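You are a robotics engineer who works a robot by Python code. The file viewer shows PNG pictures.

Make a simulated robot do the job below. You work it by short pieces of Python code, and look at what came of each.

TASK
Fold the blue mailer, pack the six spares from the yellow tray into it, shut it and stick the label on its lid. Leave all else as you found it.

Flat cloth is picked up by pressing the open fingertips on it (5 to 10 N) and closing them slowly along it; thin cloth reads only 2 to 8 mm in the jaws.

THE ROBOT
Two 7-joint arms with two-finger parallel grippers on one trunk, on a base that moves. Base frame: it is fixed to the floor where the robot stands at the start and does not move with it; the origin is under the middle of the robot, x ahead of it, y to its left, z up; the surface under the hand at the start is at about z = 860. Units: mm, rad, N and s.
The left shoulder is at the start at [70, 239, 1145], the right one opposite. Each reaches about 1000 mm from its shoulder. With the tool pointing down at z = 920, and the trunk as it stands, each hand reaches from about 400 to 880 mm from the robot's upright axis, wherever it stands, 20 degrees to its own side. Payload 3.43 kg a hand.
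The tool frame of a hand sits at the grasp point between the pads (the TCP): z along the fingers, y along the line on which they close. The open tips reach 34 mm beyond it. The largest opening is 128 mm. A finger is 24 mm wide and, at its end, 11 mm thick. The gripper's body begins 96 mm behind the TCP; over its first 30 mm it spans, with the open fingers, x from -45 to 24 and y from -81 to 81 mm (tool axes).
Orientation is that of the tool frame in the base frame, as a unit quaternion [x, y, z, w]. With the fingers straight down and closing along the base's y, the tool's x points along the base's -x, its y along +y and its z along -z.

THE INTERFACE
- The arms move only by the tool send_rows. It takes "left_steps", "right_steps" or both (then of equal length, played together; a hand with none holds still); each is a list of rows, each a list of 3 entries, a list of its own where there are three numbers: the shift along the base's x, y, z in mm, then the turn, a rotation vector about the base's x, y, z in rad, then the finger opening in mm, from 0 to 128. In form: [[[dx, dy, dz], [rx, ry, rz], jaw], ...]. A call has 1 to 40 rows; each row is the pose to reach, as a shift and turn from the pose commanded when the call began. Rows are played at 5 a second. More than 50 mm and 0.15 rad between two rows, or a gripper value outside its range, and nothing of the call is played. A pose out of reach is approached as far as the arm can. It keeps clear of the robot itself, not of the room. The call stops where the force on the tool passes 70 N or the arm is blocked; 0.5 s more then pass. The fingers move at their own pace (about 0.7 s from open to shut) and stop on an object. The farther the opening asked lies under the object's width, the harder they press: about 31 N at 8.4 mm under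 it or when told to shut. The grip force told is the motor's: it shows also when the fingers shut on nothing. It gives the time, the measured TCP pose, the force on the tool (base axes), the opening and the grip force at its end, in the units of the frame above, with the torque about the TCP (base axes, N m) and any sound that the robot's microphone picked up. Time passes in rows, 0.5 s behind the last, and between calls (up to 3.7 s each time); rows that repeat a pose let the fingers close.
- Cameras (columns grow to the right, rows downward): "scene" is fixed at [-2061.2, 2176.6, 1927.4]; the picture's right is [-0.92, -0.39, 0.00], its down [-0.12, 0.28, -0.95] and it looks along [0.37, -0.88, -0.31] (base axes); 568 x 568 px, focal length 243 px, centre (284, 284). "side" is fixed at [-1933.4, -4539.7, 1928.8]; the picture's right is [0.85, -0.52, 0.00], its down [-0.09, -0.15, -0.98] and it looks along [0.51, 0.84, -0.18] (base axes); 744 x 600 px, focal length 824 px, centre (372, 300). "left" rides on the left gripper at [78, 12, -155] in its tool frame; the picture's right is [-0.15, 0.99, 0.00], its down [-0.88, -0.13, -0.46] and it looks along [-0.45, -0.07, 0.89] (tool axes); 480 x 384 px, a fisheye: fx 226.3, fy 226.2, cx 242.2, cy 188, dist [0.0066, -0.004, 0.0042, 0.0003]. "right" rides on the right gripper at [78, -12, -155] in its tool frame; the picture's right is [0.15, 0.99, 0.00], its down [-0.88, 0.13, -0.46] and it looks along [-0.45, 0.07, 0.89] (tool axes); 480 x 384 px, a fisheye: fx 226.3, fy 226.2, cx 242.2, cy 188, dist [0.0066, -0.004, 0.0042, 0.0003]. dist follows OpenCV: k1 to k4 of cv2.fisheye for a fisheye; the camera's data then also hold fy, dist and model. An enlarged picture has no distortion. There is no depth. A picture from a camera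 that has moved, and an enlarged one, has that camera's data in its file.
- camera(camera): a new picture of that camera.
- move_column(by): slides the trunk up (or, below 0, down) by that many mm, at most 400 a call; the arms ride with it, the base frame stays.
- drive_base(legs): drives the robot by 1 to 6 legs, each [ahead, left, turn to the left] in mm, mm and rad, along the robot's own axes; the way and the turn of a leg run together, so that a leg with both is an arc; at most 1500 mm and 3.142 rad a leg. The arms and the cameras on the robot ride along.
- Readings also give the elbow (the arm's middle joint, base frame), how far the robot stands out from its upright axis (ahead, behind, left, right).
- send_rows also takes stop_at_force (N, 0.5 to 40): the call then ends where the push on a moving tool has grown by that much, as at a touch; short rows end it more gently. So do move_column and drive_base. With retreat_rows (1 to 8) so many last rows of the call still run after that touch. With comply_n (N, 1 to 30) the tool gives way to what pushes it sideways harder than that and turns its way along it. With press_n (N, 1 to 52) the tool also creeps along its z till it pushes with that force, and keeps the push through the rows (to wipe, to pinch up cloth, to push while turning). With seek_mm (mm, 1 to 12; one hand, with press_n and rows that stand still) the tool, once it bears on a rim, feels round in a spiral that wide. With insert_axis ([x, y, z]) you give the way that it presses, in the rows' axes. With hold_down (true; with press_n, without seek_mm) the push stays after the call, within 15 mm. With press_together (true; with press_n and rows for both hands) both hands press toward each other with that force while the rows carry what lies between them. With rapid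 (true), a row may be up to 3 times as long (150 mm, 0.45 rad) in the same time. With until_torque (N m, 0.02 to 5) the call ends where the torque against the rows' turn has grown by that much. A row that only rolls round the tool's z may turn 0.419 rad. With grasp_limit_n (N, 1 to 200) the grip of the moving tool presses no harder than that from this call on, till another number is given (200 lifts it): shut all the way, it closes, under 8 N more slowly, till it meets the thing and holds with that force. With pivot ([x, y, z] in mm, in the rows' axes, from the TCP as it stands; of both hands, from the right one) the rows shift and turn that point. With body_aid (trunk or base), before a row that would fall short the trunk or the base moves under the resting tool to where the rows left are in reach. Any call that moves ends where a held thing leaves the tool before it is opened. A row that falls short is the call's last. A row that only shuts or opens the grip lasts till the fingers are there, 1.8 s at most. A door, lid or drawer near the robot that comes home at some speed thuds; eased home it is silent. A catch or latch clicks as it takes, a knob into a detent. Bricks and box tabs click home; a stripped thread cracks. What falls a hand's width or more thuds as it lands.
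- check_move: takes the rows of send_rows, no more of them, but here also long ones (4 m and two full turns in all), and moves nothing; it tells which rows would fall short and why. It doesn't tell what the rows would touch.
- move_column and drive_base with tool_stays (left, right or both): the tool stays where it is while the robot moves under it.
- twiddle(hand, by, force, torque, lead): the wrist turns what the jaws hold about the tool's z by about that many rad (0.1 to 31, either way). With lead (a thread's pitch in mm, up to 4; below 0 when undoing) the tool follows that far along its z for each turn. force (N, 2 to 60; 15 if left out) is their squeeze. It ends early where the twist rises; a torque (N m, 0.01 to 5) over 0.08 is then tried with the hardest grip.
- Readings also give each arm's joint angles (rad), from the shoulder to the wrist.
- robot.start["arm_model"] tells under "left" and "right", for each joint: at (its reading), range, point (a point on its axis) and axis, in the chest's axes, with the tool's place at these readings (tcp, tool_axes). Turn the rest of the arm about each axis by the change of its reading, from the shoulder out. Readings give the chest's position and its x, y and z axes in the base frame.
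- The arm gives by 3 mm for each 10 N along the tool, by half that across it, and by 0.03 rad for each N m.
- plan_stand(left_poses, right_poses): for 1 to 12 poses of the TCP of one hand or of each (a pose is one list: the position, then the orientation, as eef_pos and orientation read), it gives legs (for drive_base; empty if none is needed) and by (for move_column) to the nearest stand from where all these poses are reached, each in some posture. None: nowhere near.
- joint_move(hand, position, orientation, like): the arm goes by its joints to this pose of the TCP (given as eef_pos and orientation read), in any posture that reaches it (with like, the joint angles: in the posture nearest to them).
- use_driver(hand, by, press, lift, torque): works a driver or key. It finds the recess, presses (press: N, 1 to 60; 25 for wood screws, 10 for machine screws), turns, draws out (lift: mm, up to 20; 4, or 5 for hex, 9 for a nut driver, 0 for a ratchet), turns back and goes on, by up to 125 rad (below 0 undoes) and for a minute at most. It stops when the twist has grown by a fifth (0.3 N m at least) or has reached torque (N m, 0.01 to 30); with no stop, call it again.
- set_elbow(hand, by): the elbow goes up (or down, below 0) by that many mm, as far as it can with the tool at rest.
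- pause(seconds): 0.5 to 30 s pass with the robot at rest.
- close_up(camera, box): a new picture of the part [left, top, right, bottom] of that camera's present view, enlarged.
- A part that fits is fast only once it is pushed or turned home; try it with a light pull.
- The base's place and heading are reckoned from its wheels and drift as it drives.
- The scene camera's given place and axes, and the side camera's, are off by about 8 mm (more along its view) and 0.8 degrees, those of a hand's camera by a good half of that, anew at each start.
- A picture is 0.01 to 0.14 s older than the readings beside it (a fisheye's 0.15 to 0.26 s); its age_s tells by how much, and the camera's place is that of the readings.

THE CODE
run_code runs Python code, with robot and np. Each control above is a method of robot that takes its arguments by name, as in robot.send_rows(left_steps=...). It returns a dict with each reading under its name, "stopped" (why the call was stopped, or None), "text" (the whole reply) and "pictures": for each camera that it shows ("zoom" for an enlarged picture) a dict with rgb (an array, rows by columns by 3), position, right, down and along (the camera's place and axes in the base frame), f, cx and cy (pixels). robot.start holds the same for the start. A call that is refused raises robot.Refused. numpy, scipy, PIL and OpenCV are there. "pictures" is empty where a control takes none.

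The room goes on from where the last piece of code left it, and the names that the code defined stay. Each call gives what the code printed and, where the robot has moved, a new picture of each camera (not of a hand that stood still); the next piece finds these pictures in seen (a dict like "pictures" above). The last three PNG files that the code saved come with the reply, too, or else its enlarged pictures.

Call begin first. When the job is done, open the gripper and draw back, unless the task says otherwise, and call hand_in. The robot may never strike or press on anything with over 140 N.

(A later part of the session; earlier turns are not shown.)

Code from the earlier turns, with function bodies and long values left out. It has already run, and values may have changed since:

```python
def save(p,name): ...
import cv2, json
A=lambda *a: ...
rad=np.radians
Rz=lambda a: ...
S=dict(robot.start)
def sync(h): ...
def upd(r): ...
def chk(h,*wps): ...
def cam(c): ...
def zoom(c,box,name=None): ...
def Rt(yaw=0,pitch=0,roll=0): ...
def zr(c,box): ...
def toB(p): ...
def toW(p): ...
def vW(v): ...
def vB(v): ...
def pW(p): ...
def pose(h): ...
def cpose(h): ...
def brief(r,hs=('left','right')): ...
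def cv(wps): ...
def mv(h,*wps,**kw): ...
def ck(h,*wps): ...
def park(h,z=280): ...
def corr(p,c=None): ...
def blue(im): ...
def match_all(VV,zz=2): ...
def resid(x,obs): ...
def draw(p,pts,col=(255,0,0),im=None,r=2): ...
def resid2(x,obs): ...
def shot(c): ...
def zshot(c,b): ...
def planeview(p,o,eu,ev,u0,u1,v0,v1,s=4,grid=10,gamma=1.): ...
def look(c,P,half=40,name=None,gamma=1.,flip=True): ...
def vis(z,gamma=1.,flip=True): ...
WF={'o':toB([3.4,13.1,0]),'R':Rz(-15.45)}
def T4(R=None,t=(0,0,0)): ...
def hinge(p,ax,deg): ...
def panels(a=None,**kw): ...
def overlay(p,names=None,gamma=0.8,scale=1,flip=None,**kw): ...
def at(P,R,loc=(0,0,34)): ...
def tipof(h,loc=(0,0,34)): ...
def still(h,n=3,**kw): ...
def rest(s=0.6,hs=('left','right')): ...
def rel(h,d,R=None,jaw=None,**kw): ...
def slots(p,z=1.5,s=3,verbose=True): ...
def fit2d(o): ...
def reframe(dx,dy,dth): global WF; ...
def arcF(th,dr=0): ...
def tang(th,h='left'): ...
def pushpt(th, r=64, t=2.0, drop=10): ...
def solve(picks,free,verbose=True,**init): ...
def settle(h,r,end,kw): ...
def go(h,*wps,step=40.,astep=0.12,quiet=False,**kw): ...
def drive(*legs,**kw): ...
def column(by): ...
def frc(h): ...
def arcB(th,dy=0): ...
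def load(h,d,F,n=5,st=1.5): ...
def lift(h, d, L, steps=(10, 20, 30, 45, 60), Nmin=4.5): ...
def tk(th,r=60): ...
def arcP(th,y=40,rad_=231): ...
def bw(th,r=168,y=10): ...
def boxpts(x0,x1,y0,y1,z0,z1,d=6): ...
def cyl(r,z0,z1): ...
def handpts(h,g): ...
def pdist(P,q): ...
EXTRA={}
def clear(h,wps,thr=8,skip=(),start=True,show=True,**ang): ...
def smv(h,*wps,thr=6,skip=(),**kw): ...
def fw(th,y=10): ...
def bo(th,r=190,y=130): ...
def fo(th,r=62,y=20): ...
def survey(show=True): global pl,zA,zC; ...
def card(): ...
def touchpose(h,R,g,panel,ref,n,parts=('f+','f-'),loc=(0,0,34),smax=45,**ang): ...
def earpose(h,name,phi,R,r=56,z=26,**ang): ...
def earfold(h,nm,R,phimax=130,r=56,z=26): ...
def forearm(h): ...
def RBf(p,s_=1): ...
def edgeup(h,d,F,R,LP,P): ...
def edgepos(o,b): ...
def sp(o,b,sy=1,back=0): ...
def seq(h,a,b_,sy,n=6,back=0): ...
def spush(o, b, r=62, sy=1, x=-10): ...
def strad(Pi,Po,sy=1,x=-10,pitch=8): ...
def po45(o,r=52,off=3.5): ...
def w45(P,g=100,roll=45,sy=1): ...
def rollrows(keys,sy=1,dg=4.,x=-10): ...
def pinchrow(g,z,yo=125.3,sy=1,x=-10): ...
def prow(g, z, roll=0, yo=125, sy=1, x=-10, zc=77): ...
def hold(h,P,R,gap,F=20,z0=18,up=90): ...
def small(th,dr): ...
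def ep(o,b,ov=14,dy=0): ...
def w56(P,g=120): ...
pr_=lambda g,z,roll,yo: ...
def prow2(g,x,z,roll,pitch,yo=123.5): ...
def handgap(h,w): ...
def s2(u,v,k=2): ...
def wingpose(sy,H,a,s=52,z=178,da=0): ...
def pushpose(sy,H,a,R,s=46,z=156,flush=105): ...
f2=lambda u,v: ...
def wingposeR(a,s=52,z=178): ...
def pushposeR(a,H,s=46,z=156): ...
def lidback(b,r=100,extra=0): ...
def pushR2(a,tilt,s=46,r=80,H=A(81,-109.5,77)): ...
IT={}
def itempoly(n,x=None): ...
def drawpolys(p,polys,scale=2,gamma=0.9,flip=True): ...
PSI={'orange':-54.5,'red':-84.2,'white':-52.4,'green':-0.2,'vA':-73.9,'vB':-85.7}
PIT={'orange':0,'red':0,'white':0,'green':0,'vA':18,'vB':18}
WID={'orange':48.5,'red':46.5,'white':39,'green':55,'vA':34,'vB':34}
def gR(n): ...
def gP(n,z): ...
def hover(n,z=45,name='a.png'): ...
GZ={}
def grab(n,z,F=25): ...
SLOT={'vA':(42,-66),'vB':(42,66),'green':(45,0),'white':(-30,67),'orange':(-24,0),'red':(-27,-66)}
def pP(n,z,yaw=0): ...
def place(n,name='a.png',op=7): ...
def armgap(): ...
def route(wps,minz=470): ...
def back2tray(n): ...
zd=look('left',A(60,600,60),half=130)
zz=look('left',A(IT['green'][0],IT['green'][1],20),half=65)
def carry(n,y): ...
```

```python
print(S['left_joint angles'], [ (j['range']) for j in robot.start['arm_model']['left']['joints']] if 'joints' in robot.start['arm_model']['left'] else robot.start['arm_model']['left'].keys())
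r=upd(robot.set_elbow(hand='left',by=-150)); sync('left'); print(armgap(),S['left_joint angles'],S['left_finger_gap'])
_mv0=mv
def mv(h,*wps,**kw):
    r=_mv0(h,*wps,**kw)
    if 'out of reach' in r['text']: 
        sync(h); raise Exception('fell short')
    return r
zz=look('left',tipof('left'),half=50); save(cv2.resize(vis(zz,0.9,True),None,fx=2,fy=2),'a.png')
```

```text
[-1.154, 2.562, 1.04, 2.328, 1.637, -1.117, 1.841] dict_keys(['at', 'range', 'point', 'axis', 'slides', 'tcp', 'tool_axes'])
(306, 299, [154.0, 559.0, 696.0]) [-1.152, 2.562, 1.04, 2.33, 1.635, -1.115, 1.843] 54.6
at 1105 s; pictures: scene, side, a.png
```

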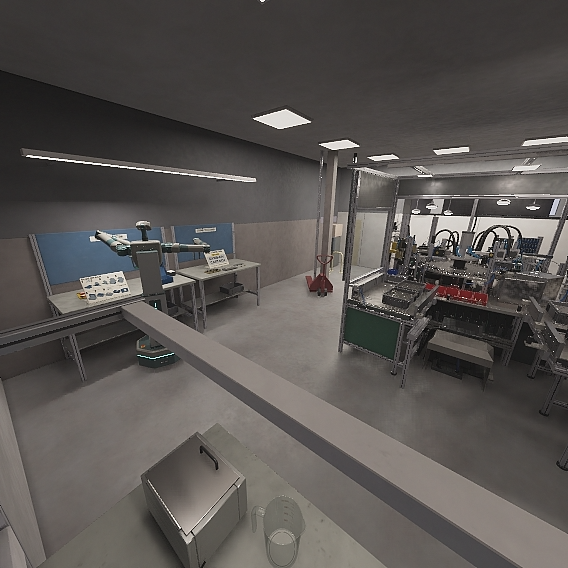

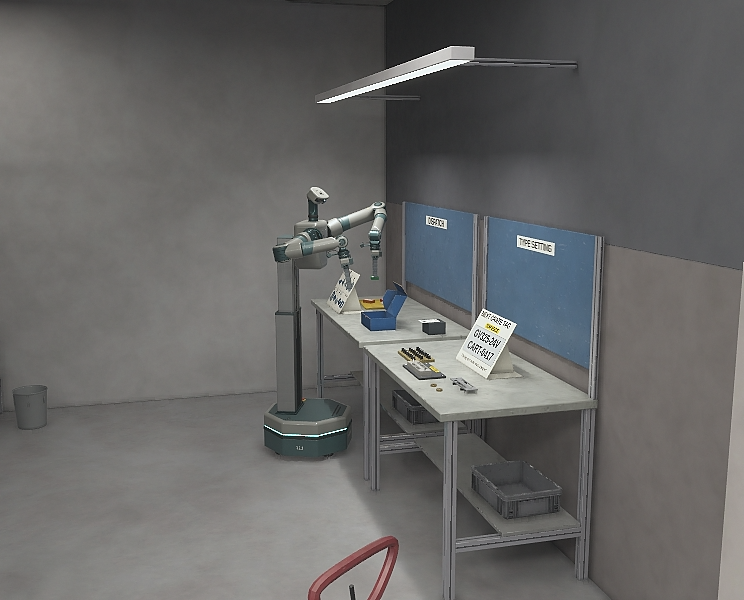

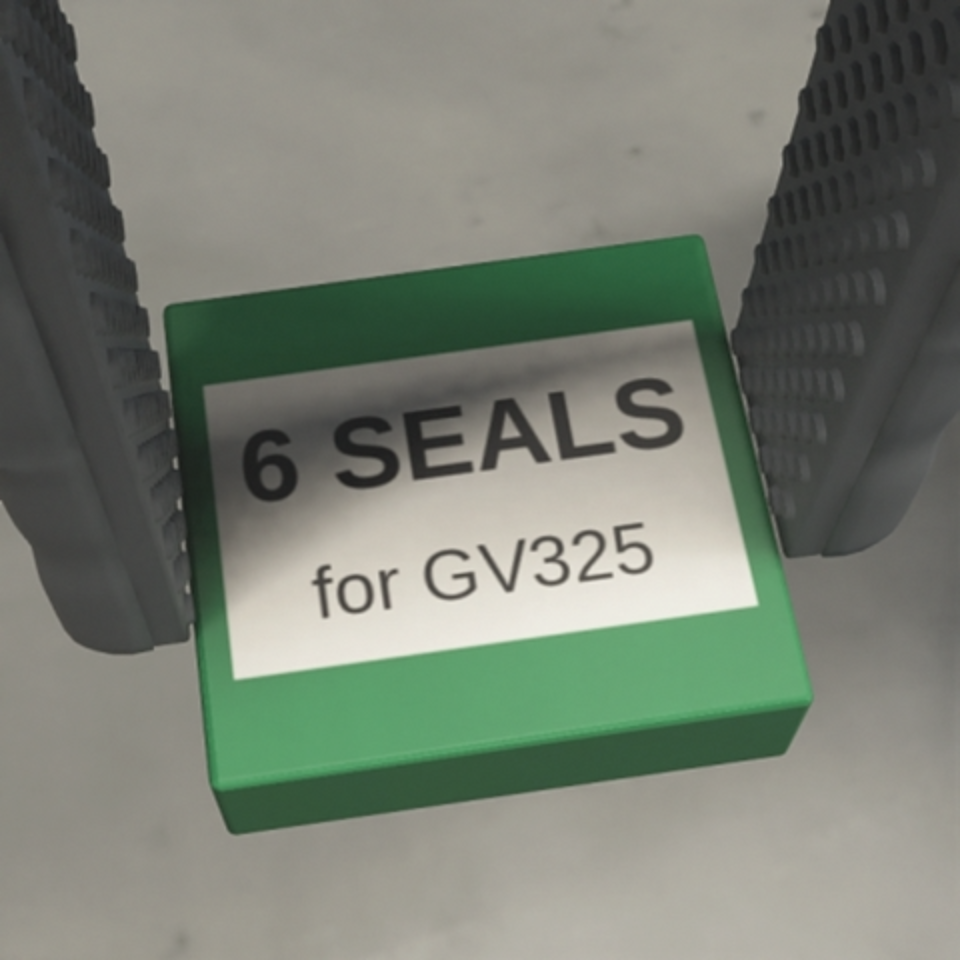

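```python
print(np.round(robot.start['arm_model']['left']['range'],2))
p,R=cpose('left')
for tgt in (A(52,268,55),A(150,330,55),A(230,380,55),A(280,350,55),A(200,300,55),A(120,340,200)):
    print(tgt); ck('left',(A(tgt[0],tgt[1],313),R),(tgt,R))
```

```text
[[-1.1  3. ]
 [-0.4  2.6]
 [-2.6  2.6]
 [ 0.   2.5]
 [-2.9  2.9]
 [-2.   2. ]
 [-3.   3. ]]
[ 52. 268.  55.]
left hand would fall short: row 2 (row 2: joint 1, 2 at its end (1 is at the shoulder); short by 253.0 mm and 0.0 rad; another posture of the arm reaches the last pose; with body_aid the robot looks for a place from which the rows are in reach)
[150. 330.  55.]
left hand would fall short: row 2 (row 2: joint 1, 2 at its end (1 is at the shoulder); short by 143.0 mm and 0.0 rad; another posture of the arm reaches the last pose; with body_aid the robot looks for a place from which the rows are in reach)
[230. 380.  55.]
left hand would fall short: row 2 (row 2: joint 1, 2 at its end (1 is at the shoulder); short by 113.0 mm and 0.0 rad; another posture of the arm reaches the last pose; with body_aid the robot looks for a place from which the rows are in reach)
[280. 350.  55.]
left hand would fall short: row 2 (row 2: joint 1, 2 at its end (1 is at the shoulder); short by 156.0 mm and 0.0 rad; another posture of the arm reaches the last pose; with body_aid the robot looks for a place from which the rows are in reach)
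[200. 300.  55.]
left hand would fall short: row 2 (row 2: joint 1, 2 at its end (1 is at the shoulder); short by 180.0 mm and 0.0 rad; another posture of the arm reaches the last pose; with body_aid the robot looks for a place from which the rows are in reach)
[120. 340. 200.]
every row is in reach
at 1105 s; pictures: scene, side
```

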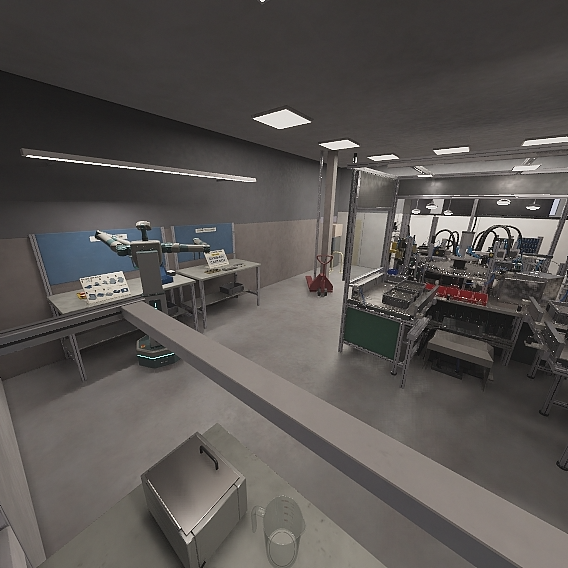

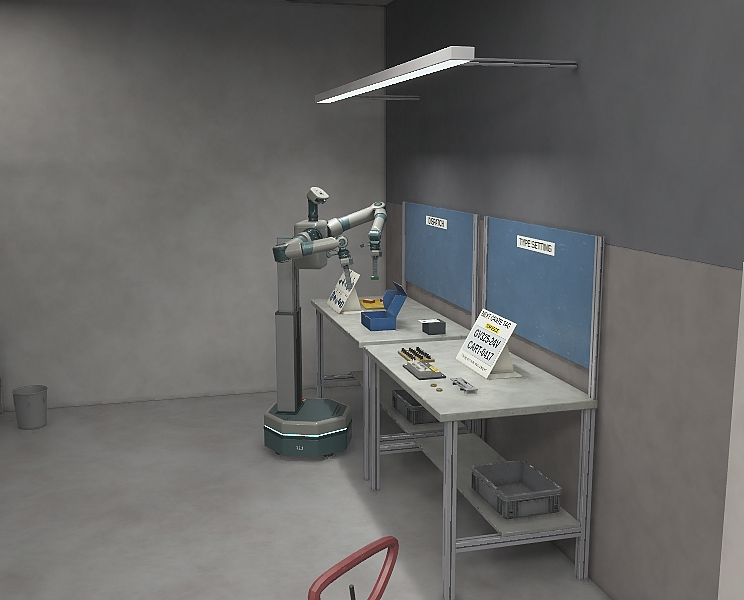

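```python
R=Rt(-20,0,0)
ck('left',(A(140,350,313),R),(A(150,355,215),R))
smv('left',(A(140,350,313),R),(A(150,355,215),R),step=15,astep=0.06); print(armgap(),S['left_finger_gap'],pose('left')[0])
column(-140); print(armgap(),pose('left')[0],S['left_finger_gap'])
r=upd(robot.move_column(by=-26,stop_at_force=2.5)); sync('left'); sync('right'); print(r['stopped'],pose('left')[0],frc('left'),S['left_finger_gap'])
```

```text
every row is in reach
(221, 288, [151.0, 619.0, 667.0]) 54.6 [150.5 354.8 213.4]
chest [-398.9  299.7  415.8] None
(142, 155, [153.0, 617.0, 529.0]) [150.8 355.8  73.2] 54.6
the force on the tool changed by as much as was asked; the commanded pose is now the measured one [151.5 356.1  51.5] [ 0.4  0.1 -0.5] 54.6
at 1113 s; pictures: scene, right, left, side
```

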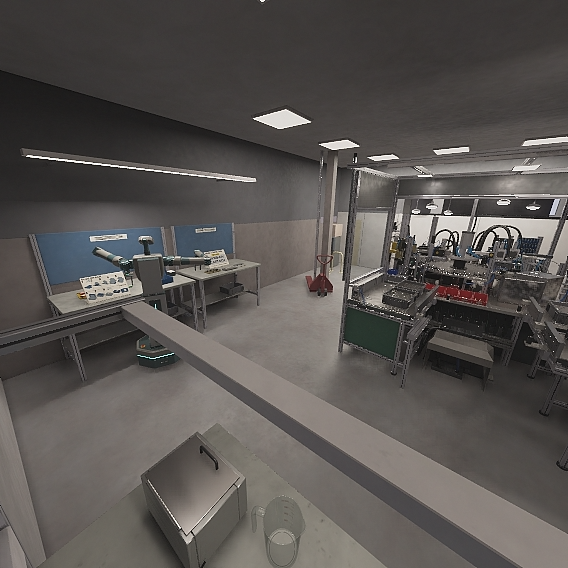

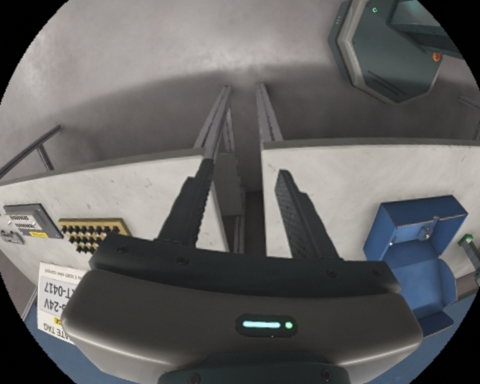

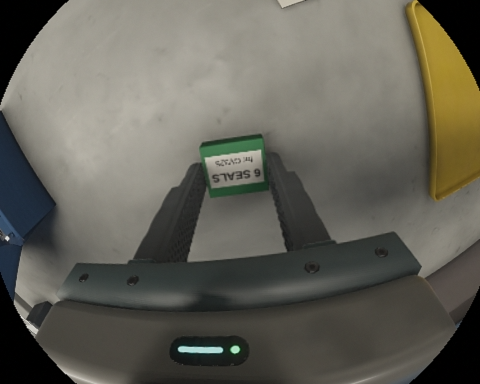

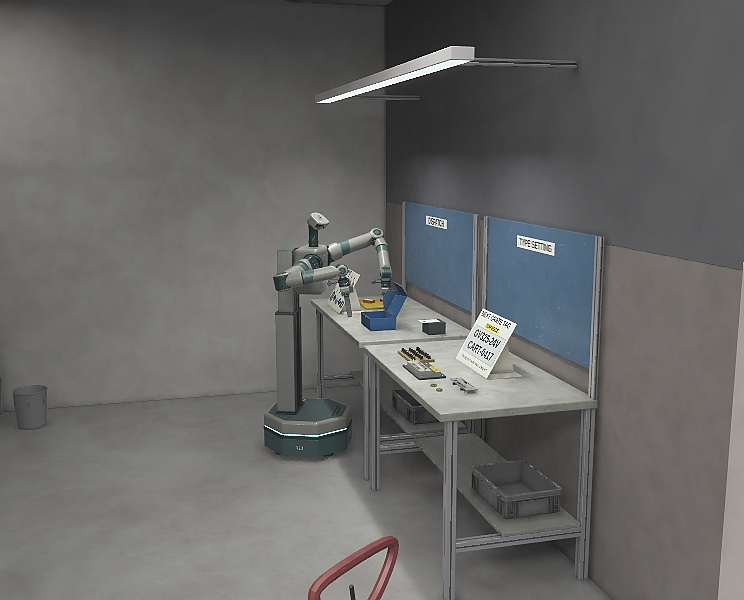

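```python
tp=tipof('left'); Rg=pose('left')[1]
mv('left',(None,None,72,5),quiet=True)
IT['green'][0:2]=tp[:2]; IT['green'][2]=-110; IT['green'][5]=18; PSI['green']=-20
column(190); print(pose('left')[0],S['trunk travel left (down, up)'])
smv('left',(A(170,420,430),Rt(-20,0,0)),step=30); print(armgap(),S['left_joint angles'])
pos=toB(A(170,420,430)); ori=(WF['R']*Rt(-20,0,0)).as_quat()
r=upd(robot.joint_move(hand='left',position=[float(v) for v in pos],orientation=[float(v) for v in ori],like=[1.7,0.7,-1.7,2.1,0.8,-1.5,1.5])); sync('left')
print(r['stopped'],armgap(),S['left_joint angles'],pose('left')[0])
```

```text
chest [-398.9  298.8  581.6] None
[150.4 356.2 239. ] [-924.0, 16.0]
(394, 342, [62.0, 721.0, 778.0]) [-0.71, 2.222, 0.684, 2.15, 1.918, -1.204, 0.979]
None (327, 290, [99.0, 750.0, 625.0]) [1.74, 1.1, -1.543, 2.157, 1.735, -1.672, 1.112] [170.3 421.  429.5]
at 1127 s; pictures: scene, right, left, side
```

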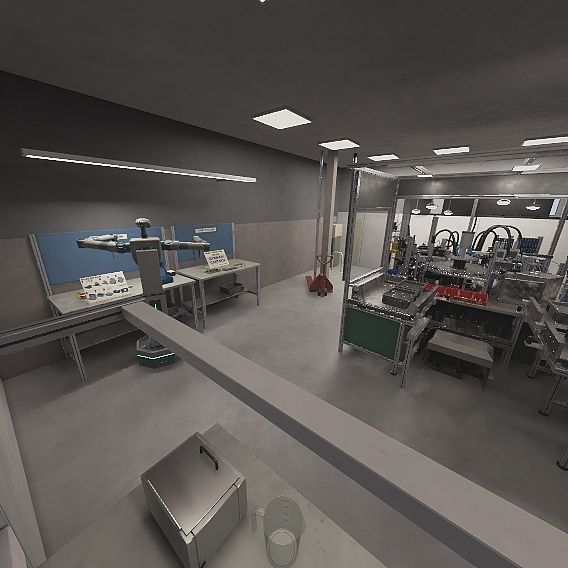

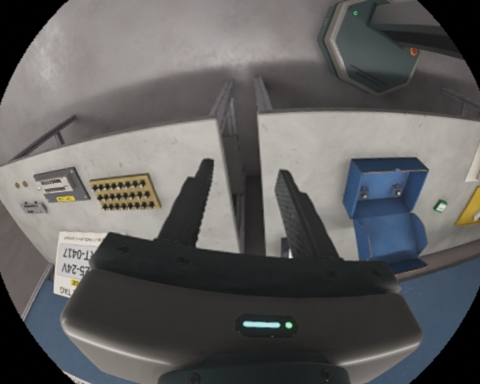

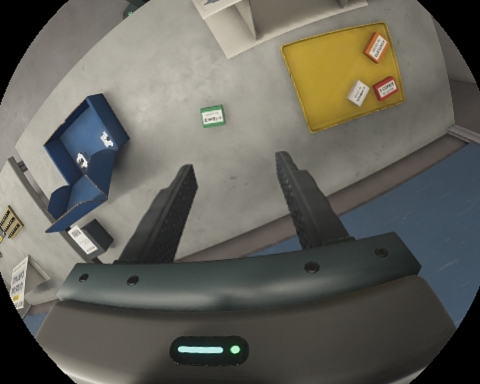

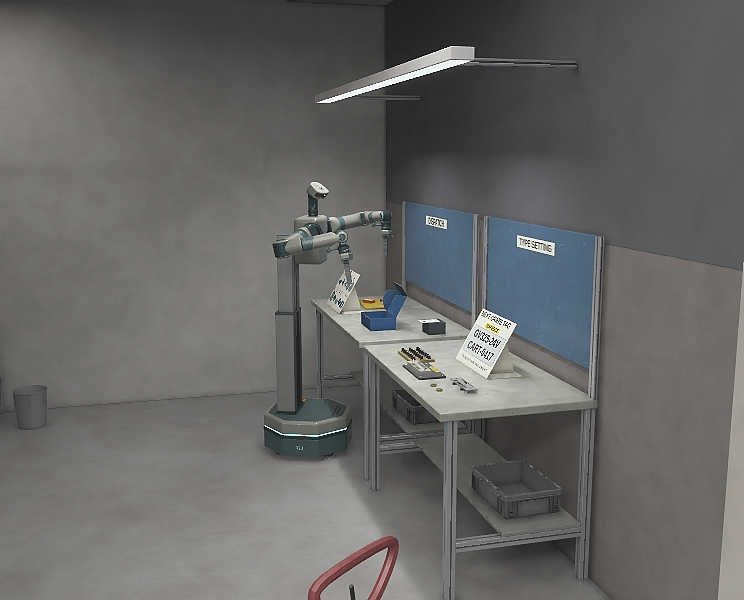

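```python
route([(A(155,365,300),gR('green')),(gP('green',130),gR('green'))],minz=400)
smv('left',(gP('green',42),gR('green')),step=20); print(armgap(),S['left_joint angles'])
zz=look('left',A(IT['green'][0],IT['green'][1],20),half=65); save(drawpolys(zz,[itempoly('green')]),'a.png')
ck('left',(gP('green',4),gR('green')))
```

```text
[155. 365. 300.] (274, 259, [133.0, 704.0, 576.0])
[151. 356. 164.] (176, 204, [130.0, 684.0, 502.0])
(128, 167, [127.0, 665.0, 457.0]) [1.157, 0.838, -1.803, 1.913, 1.098, -1.175, 1.248]
every row is in reach
at 1132 s; pictures: scene, left, side, a.png
```

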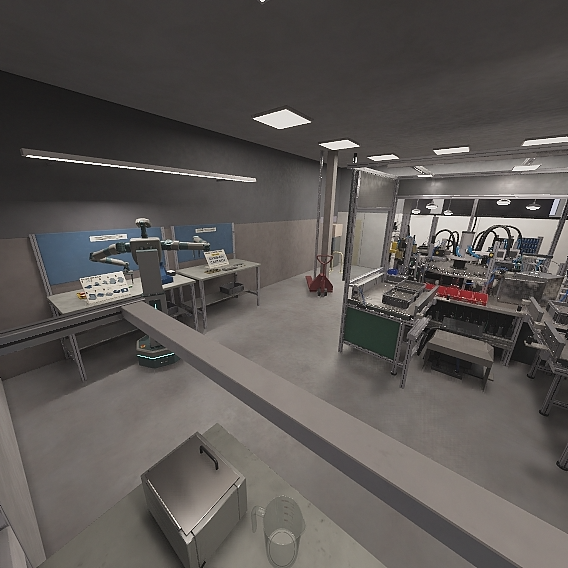

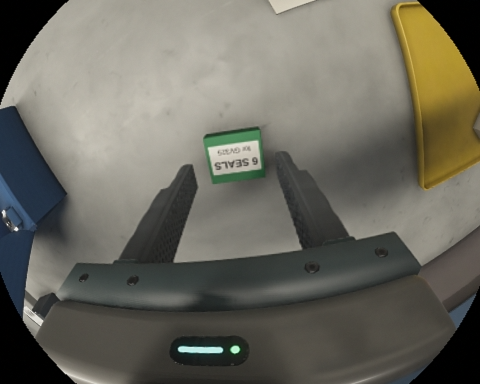

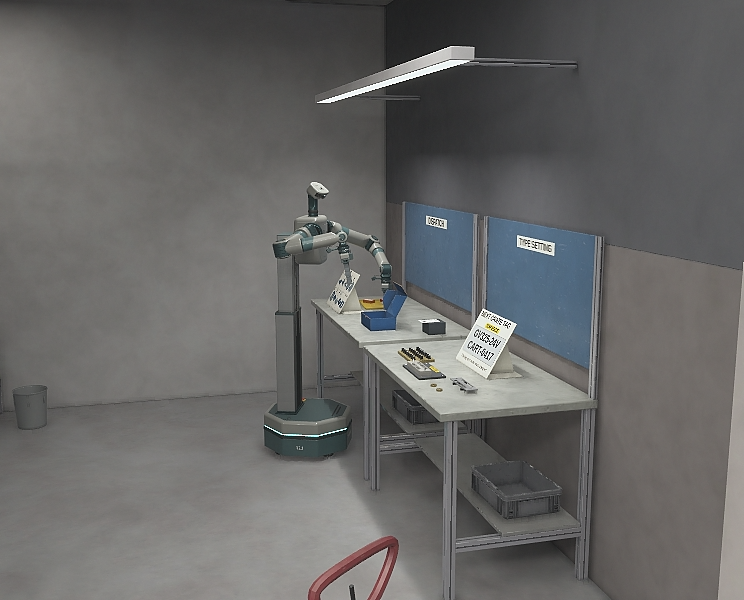

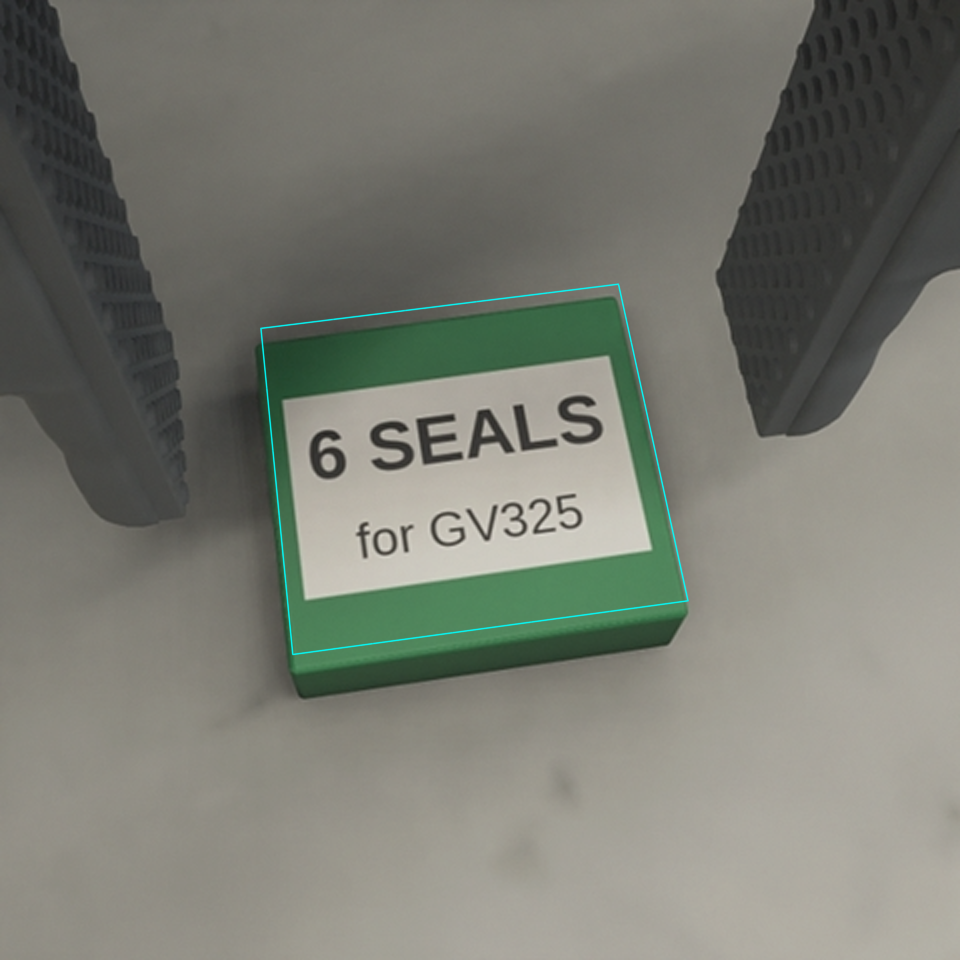

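```python
IT['green'][0]-=2
grab('green',4.5,F=12); GZ['green']+=2.5
route([(A(90,300,200),Rt(-10,0,0)),(A(-15,190,200),Rt(0,0,0)),(A(-15,0,165),Rt(0,0,0))],minz=400)
ck('left',pP('green',100),pP('green',5))
zq=place('green')
```

```text
left W [148.7 356.6  38.3] F [-0.2  1.1  0.2] T [-0.01, 0.02, 0.0] gap 71.4 grip 0.0
forearm 111
left W [148.6 356.7  38.6] F [-0.3 -0.2 -0.5] T [0.02, 0.01, 0.01] gap 54.8 grip 9.4
tip z 4.60013593597418
left W [148.1 356.5 169.5] F [ 0.   0.2 -0.2] T [0.01, -0.02, 0.05] gap 54.8 grip 9.9
[ 90. 300. 200.] (184, 204, [156.0, 628.0, 496.0])
[-15. 190. 200.] (184, 174, [163.0, 477.0, 454.0])
[-15.   0. 165.] (205, 177, [111.0, 321.0, 435.0])
every row is in reach
left W [46.2 -0.5 41.3] F [-0.3  0.8  0.3] T [0.01, -0.03, 0.03] gap 54.8 grip 9.6
STOPPED stopped in row 9 (left hand): the force on the tool changed by as much as was asked; the commanded pose now lies on the row's line, as far along as the tool got
tip z [46.3 -0.5  7.3] grip z 7.10013593597418
at 1157 s; pictures: scene, left, side, a.png
```

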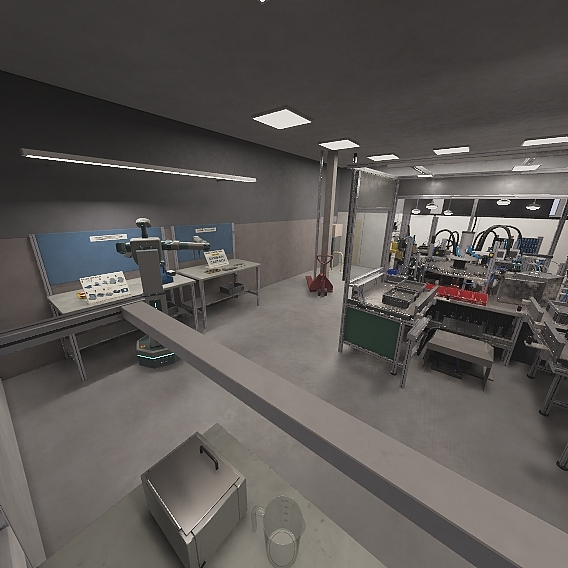

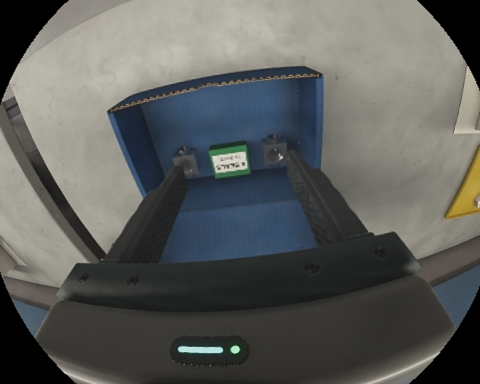

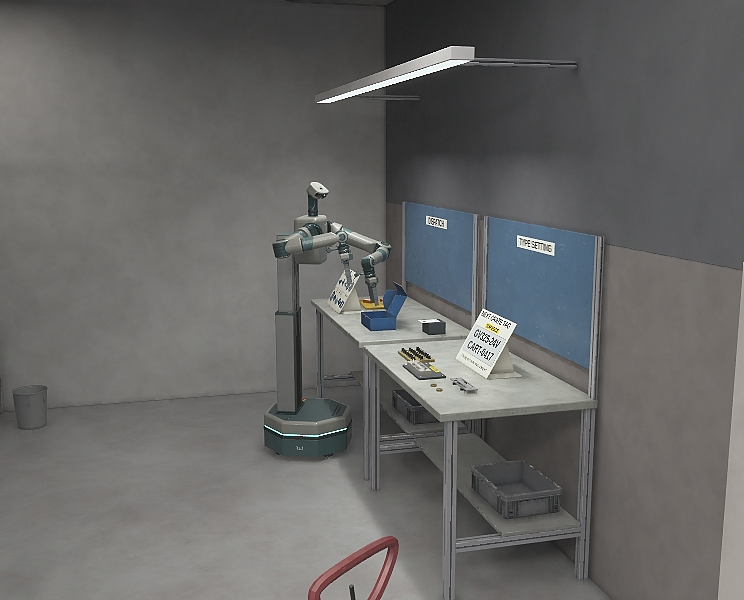

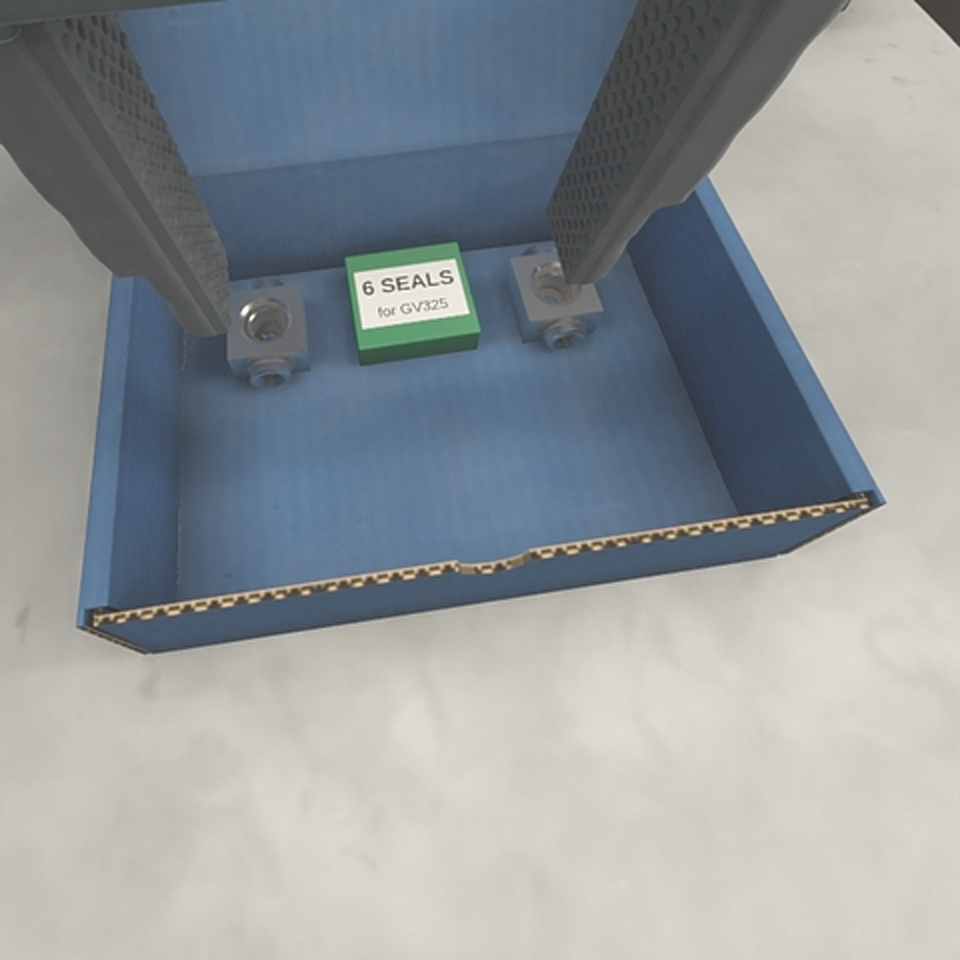

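```python
def back2tray(n):
    route([(A(-5,130,250),Rt(0,5,0),WID[n]+16),(A(130,260,330),Rt(PSI[n]/2,0,0))],minz=400)
    drive([0,0,rad(17)])
    route([(A(200,560,310),gR(n)),(A(IT[n][0]+15,IT[n][1]-60,250),gR(n)),(gP(n,130),gR(n))],minz=400)
    ck('left',(gP(n,6),gR(n)))
    smv('left',(gP(n,85),gR(n)),step=20); g=armgap(); print(g)
    if min(g[:2])<70: raise Exception('gap')
    smv('left',(gP(n,42),gR(n)),step=15,stop_at_force=4); print(armgap(),S['left_joint angles'])
    zz=look('left',A(IT[n][0],IT[n][1],20),half=70); save(drawpolys(zz,[itempoly(n)]),'a.png'); return zz
zz=back2tray('orange')
```

```text
[ -5. 130. 250.] (231, 199, [163.0, 411.0, 485.0])
[130. 260. 330.] (288, 246, [171.0, 603.0, 556.0])
chest [-397.3  297.9  584.6] [413.9, 210.8, -0.369] None
[200. 560. 310.] (248, 238, [-3.0, 834.0, 560.0])
[173. 774. 250.] (206, 259, [-131.0, 922.0, 551.0])
[158. 834. 164.] (143, 249, [-143.0, 925.0, 533.0])
every row is in reach
(112, 229, [-127.0, 918.0, 519.0])
(81, 206, [-118.0, 907.0, 499.0]) [1.091, 1.213, -1.677, 1.461, 1.449, -1.002, -0.571]
at 1171 s; pictures: scene, right, left, side, a.png
```

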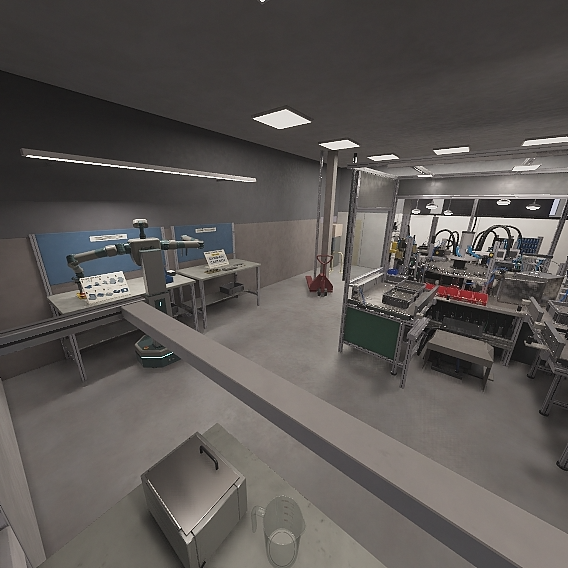

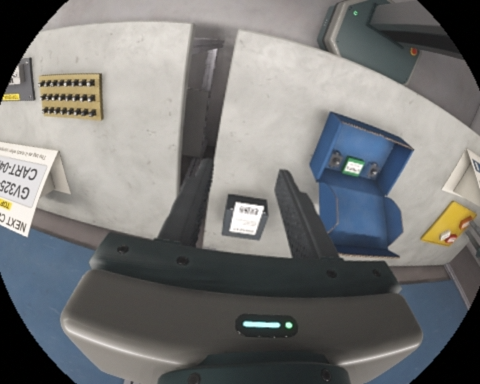

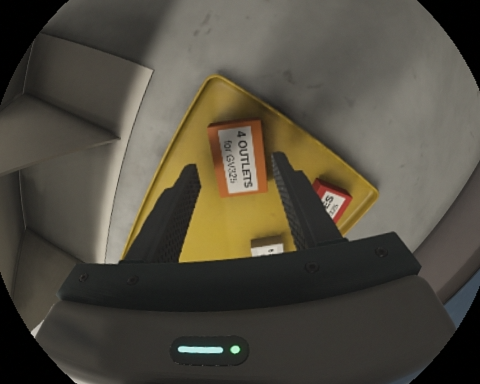

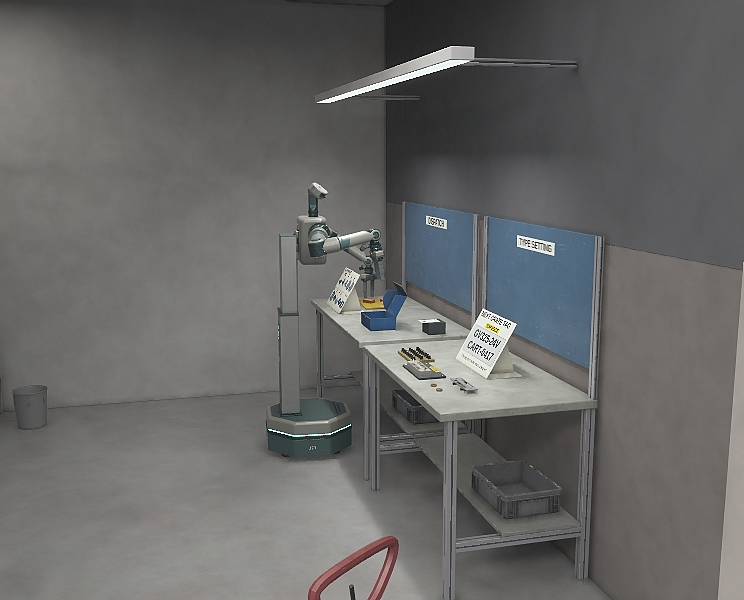

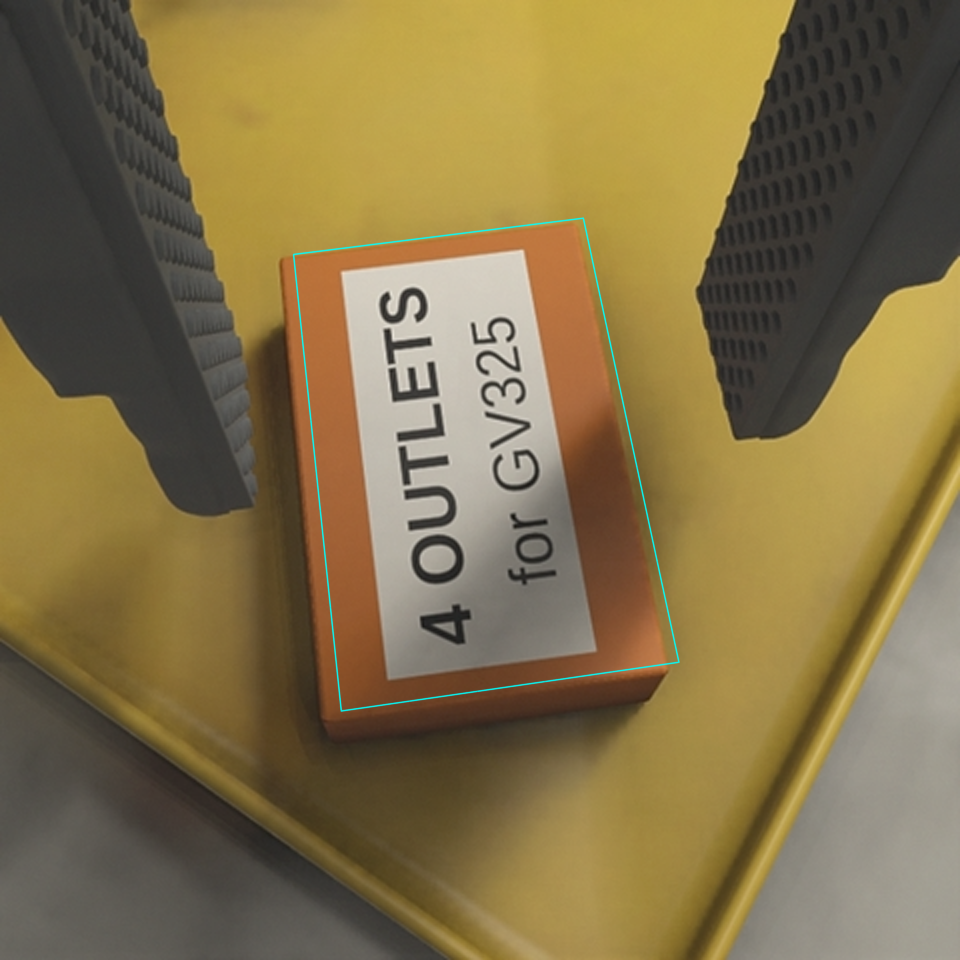

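```python
def nudge(n,left,toward):
    d=Rz(PSI[n]).apply([-toward,left,0]); IT[n][:2]+=d[:2]
nudge('orange',1.8,0.8)
grab('orange',8,F=14)
def carry(n,y):
    R=Rt(0,0,0); s=PSI[n]
    route([(A(IT[n][0]+15,IT[n][1]-60,250),gR(n)),(A(200,560,310),Rt(s*.6,0,0)),(A(130,420,320),Rt(s*.2,0,0))],minz=400)
    drive([0,0,-rad(17)])
    route([(A(-5,190,270),R),(A(-15,y*0.5,175),R)],minz=400)
    print(pose('left')[0],S['left_finger_gap'],frc('left'))
    zq=look('left',A(0,0,30),half=125); save(overlay(zq,names=['F','B','SL','SR','WR','WL','base'],scale=2),'a.png'); return zq
zq=carry('orange',0)
```

```text
left W [158.1 838.8  41.6] F [ 0.6 -0.4 -1.1] T [-0.02, -0.01, 0.0] gap 65.6 grip 0.1
forearm 59
left W [157.9 838.5  41.8] F [1.4 0.2 2.2] T [0.05, 0.06, -0.02] gap 49.8 grip 11.9
tip z 7.800612609546469
left W [157.9 837.7 171.8] F [ 0.8  0.9 -0.3] T [-0.03, -0.04, 0.0] gap 49.8 grip 11.5
[174. 776. 250.] (208, 258, [-124.0, 921.0, 553.0])
[200. 560. 310.] (244, 234, [-7.0, 837.0, 556.0])
[130. 420. 320.] (245, 233, [59.0, 749.0, 551.0])
chest [-397.6  300.2  584.9] [421.8, 204.2, -0.665] None
[ -5. 190. 270.] (226, 202, [174.0, 478.0, 491.0])
[-15.   0. 175.] (216, 185, [115.0, 317.0, 445.0])
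[-12.6   0.8 175.5] 49.8 [ 0.1 -0.3 -1.8]
at 1188 s; pictures: scene, right, left, side, a.png
```

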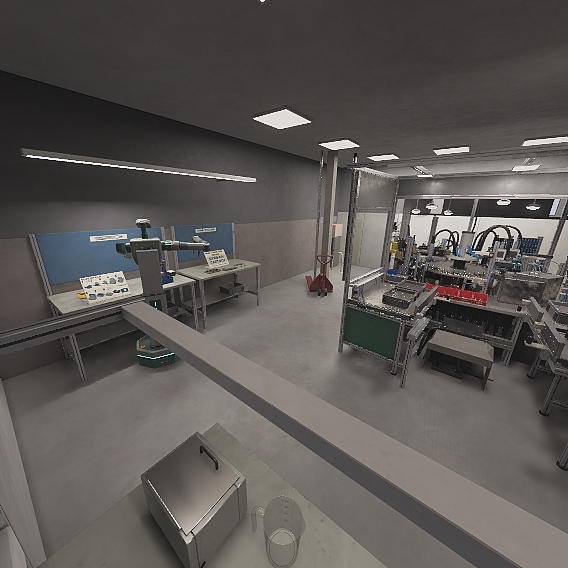

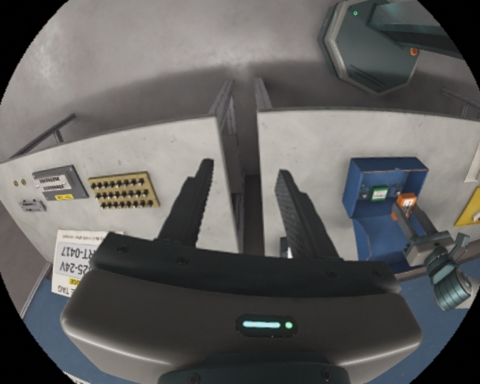

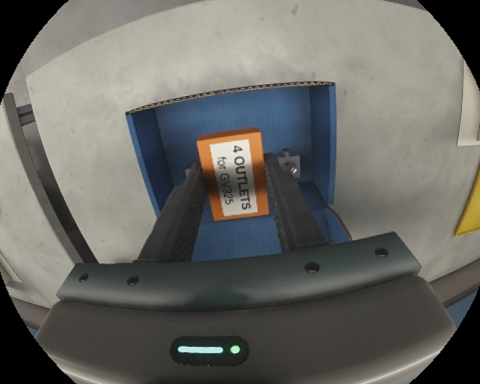

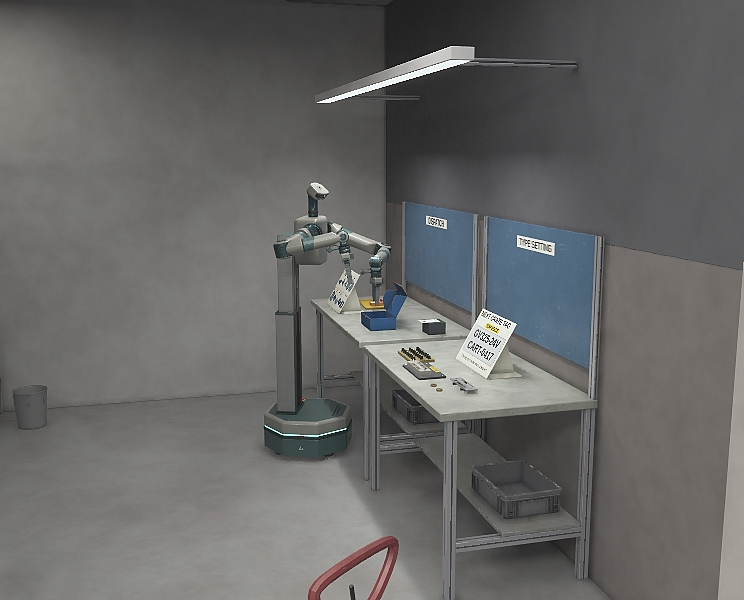

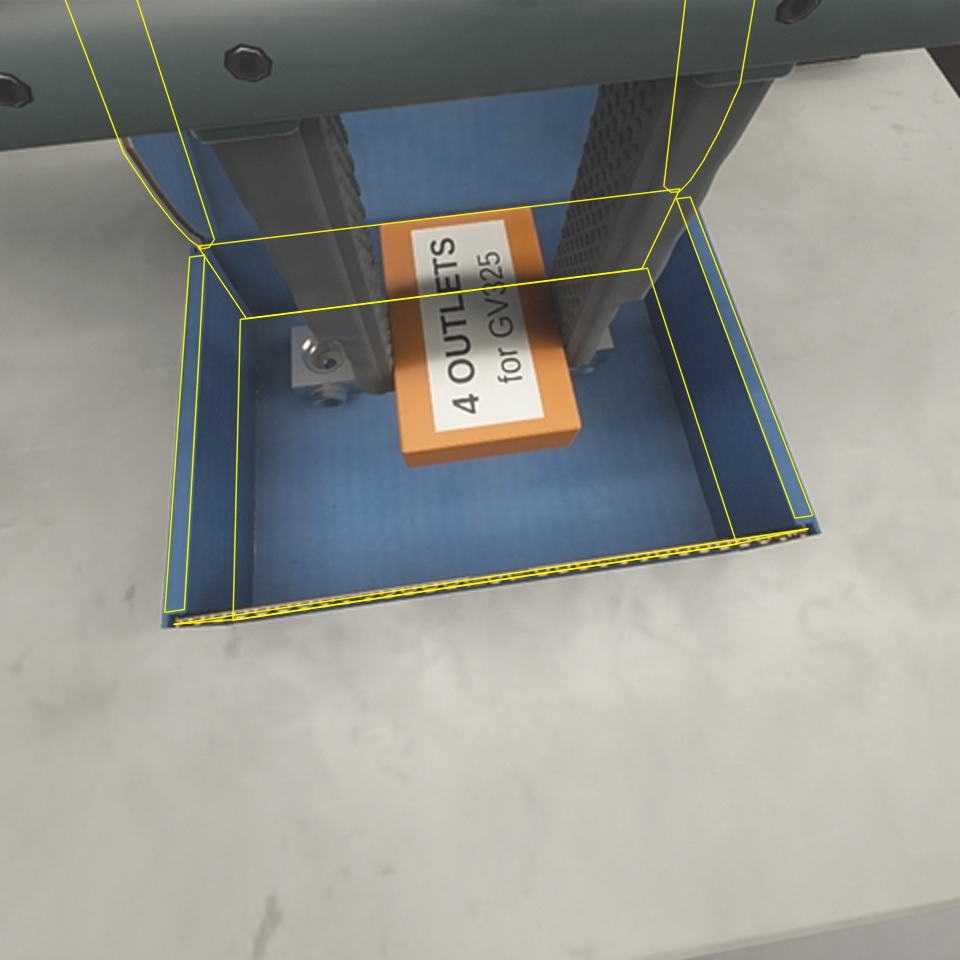

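```python
SLOT['orange']=(-22.5,1)
zq=place('orange',name='b.png')
zz=back2tray('red')
```

```text
left W [-22.1   0.6  40.7] F [1.2 0.1 0.6] T [0.03, 0.03, -0.03] gap 49.8 grip 11.6
STOPPED stopped in row 10 (left hand): the force on the tool changed by as much as was asked; the commanded pose now lies on the row's line, as far along as the tool got
tip z [-22.2   0.7   6.7] grip z 7.800612609546469
[ -5. 130. 250.] (231, 199, [165.0, 412.0, 485.0])
[130. 260. 330.] (294, 252, [170.0, 597.0, 564.0])
chest [-398.2  298.3  588.5] [417.2, 212.8, -0.378] None
[200. 560. 310.] (254, 245, [-3.0, 835.0, 567.0])
[289. 762. 250.] (223, 225, [-33.0, 862.0, 545.0])
[274. 822. 164.] (169, 192, [-44.0, 866.0, 510.0])
every row is in reach
(145, 170, [-37.0, 851.0, 489.0])
(120, 147, [-34.0, 835.0, 466.0]) [1.119, 0.946, -1.585, 1.009, 1.541, -1.107, -1.306]
at 1214 s; pictures: scene, right, left, side, b.png, a.png
```

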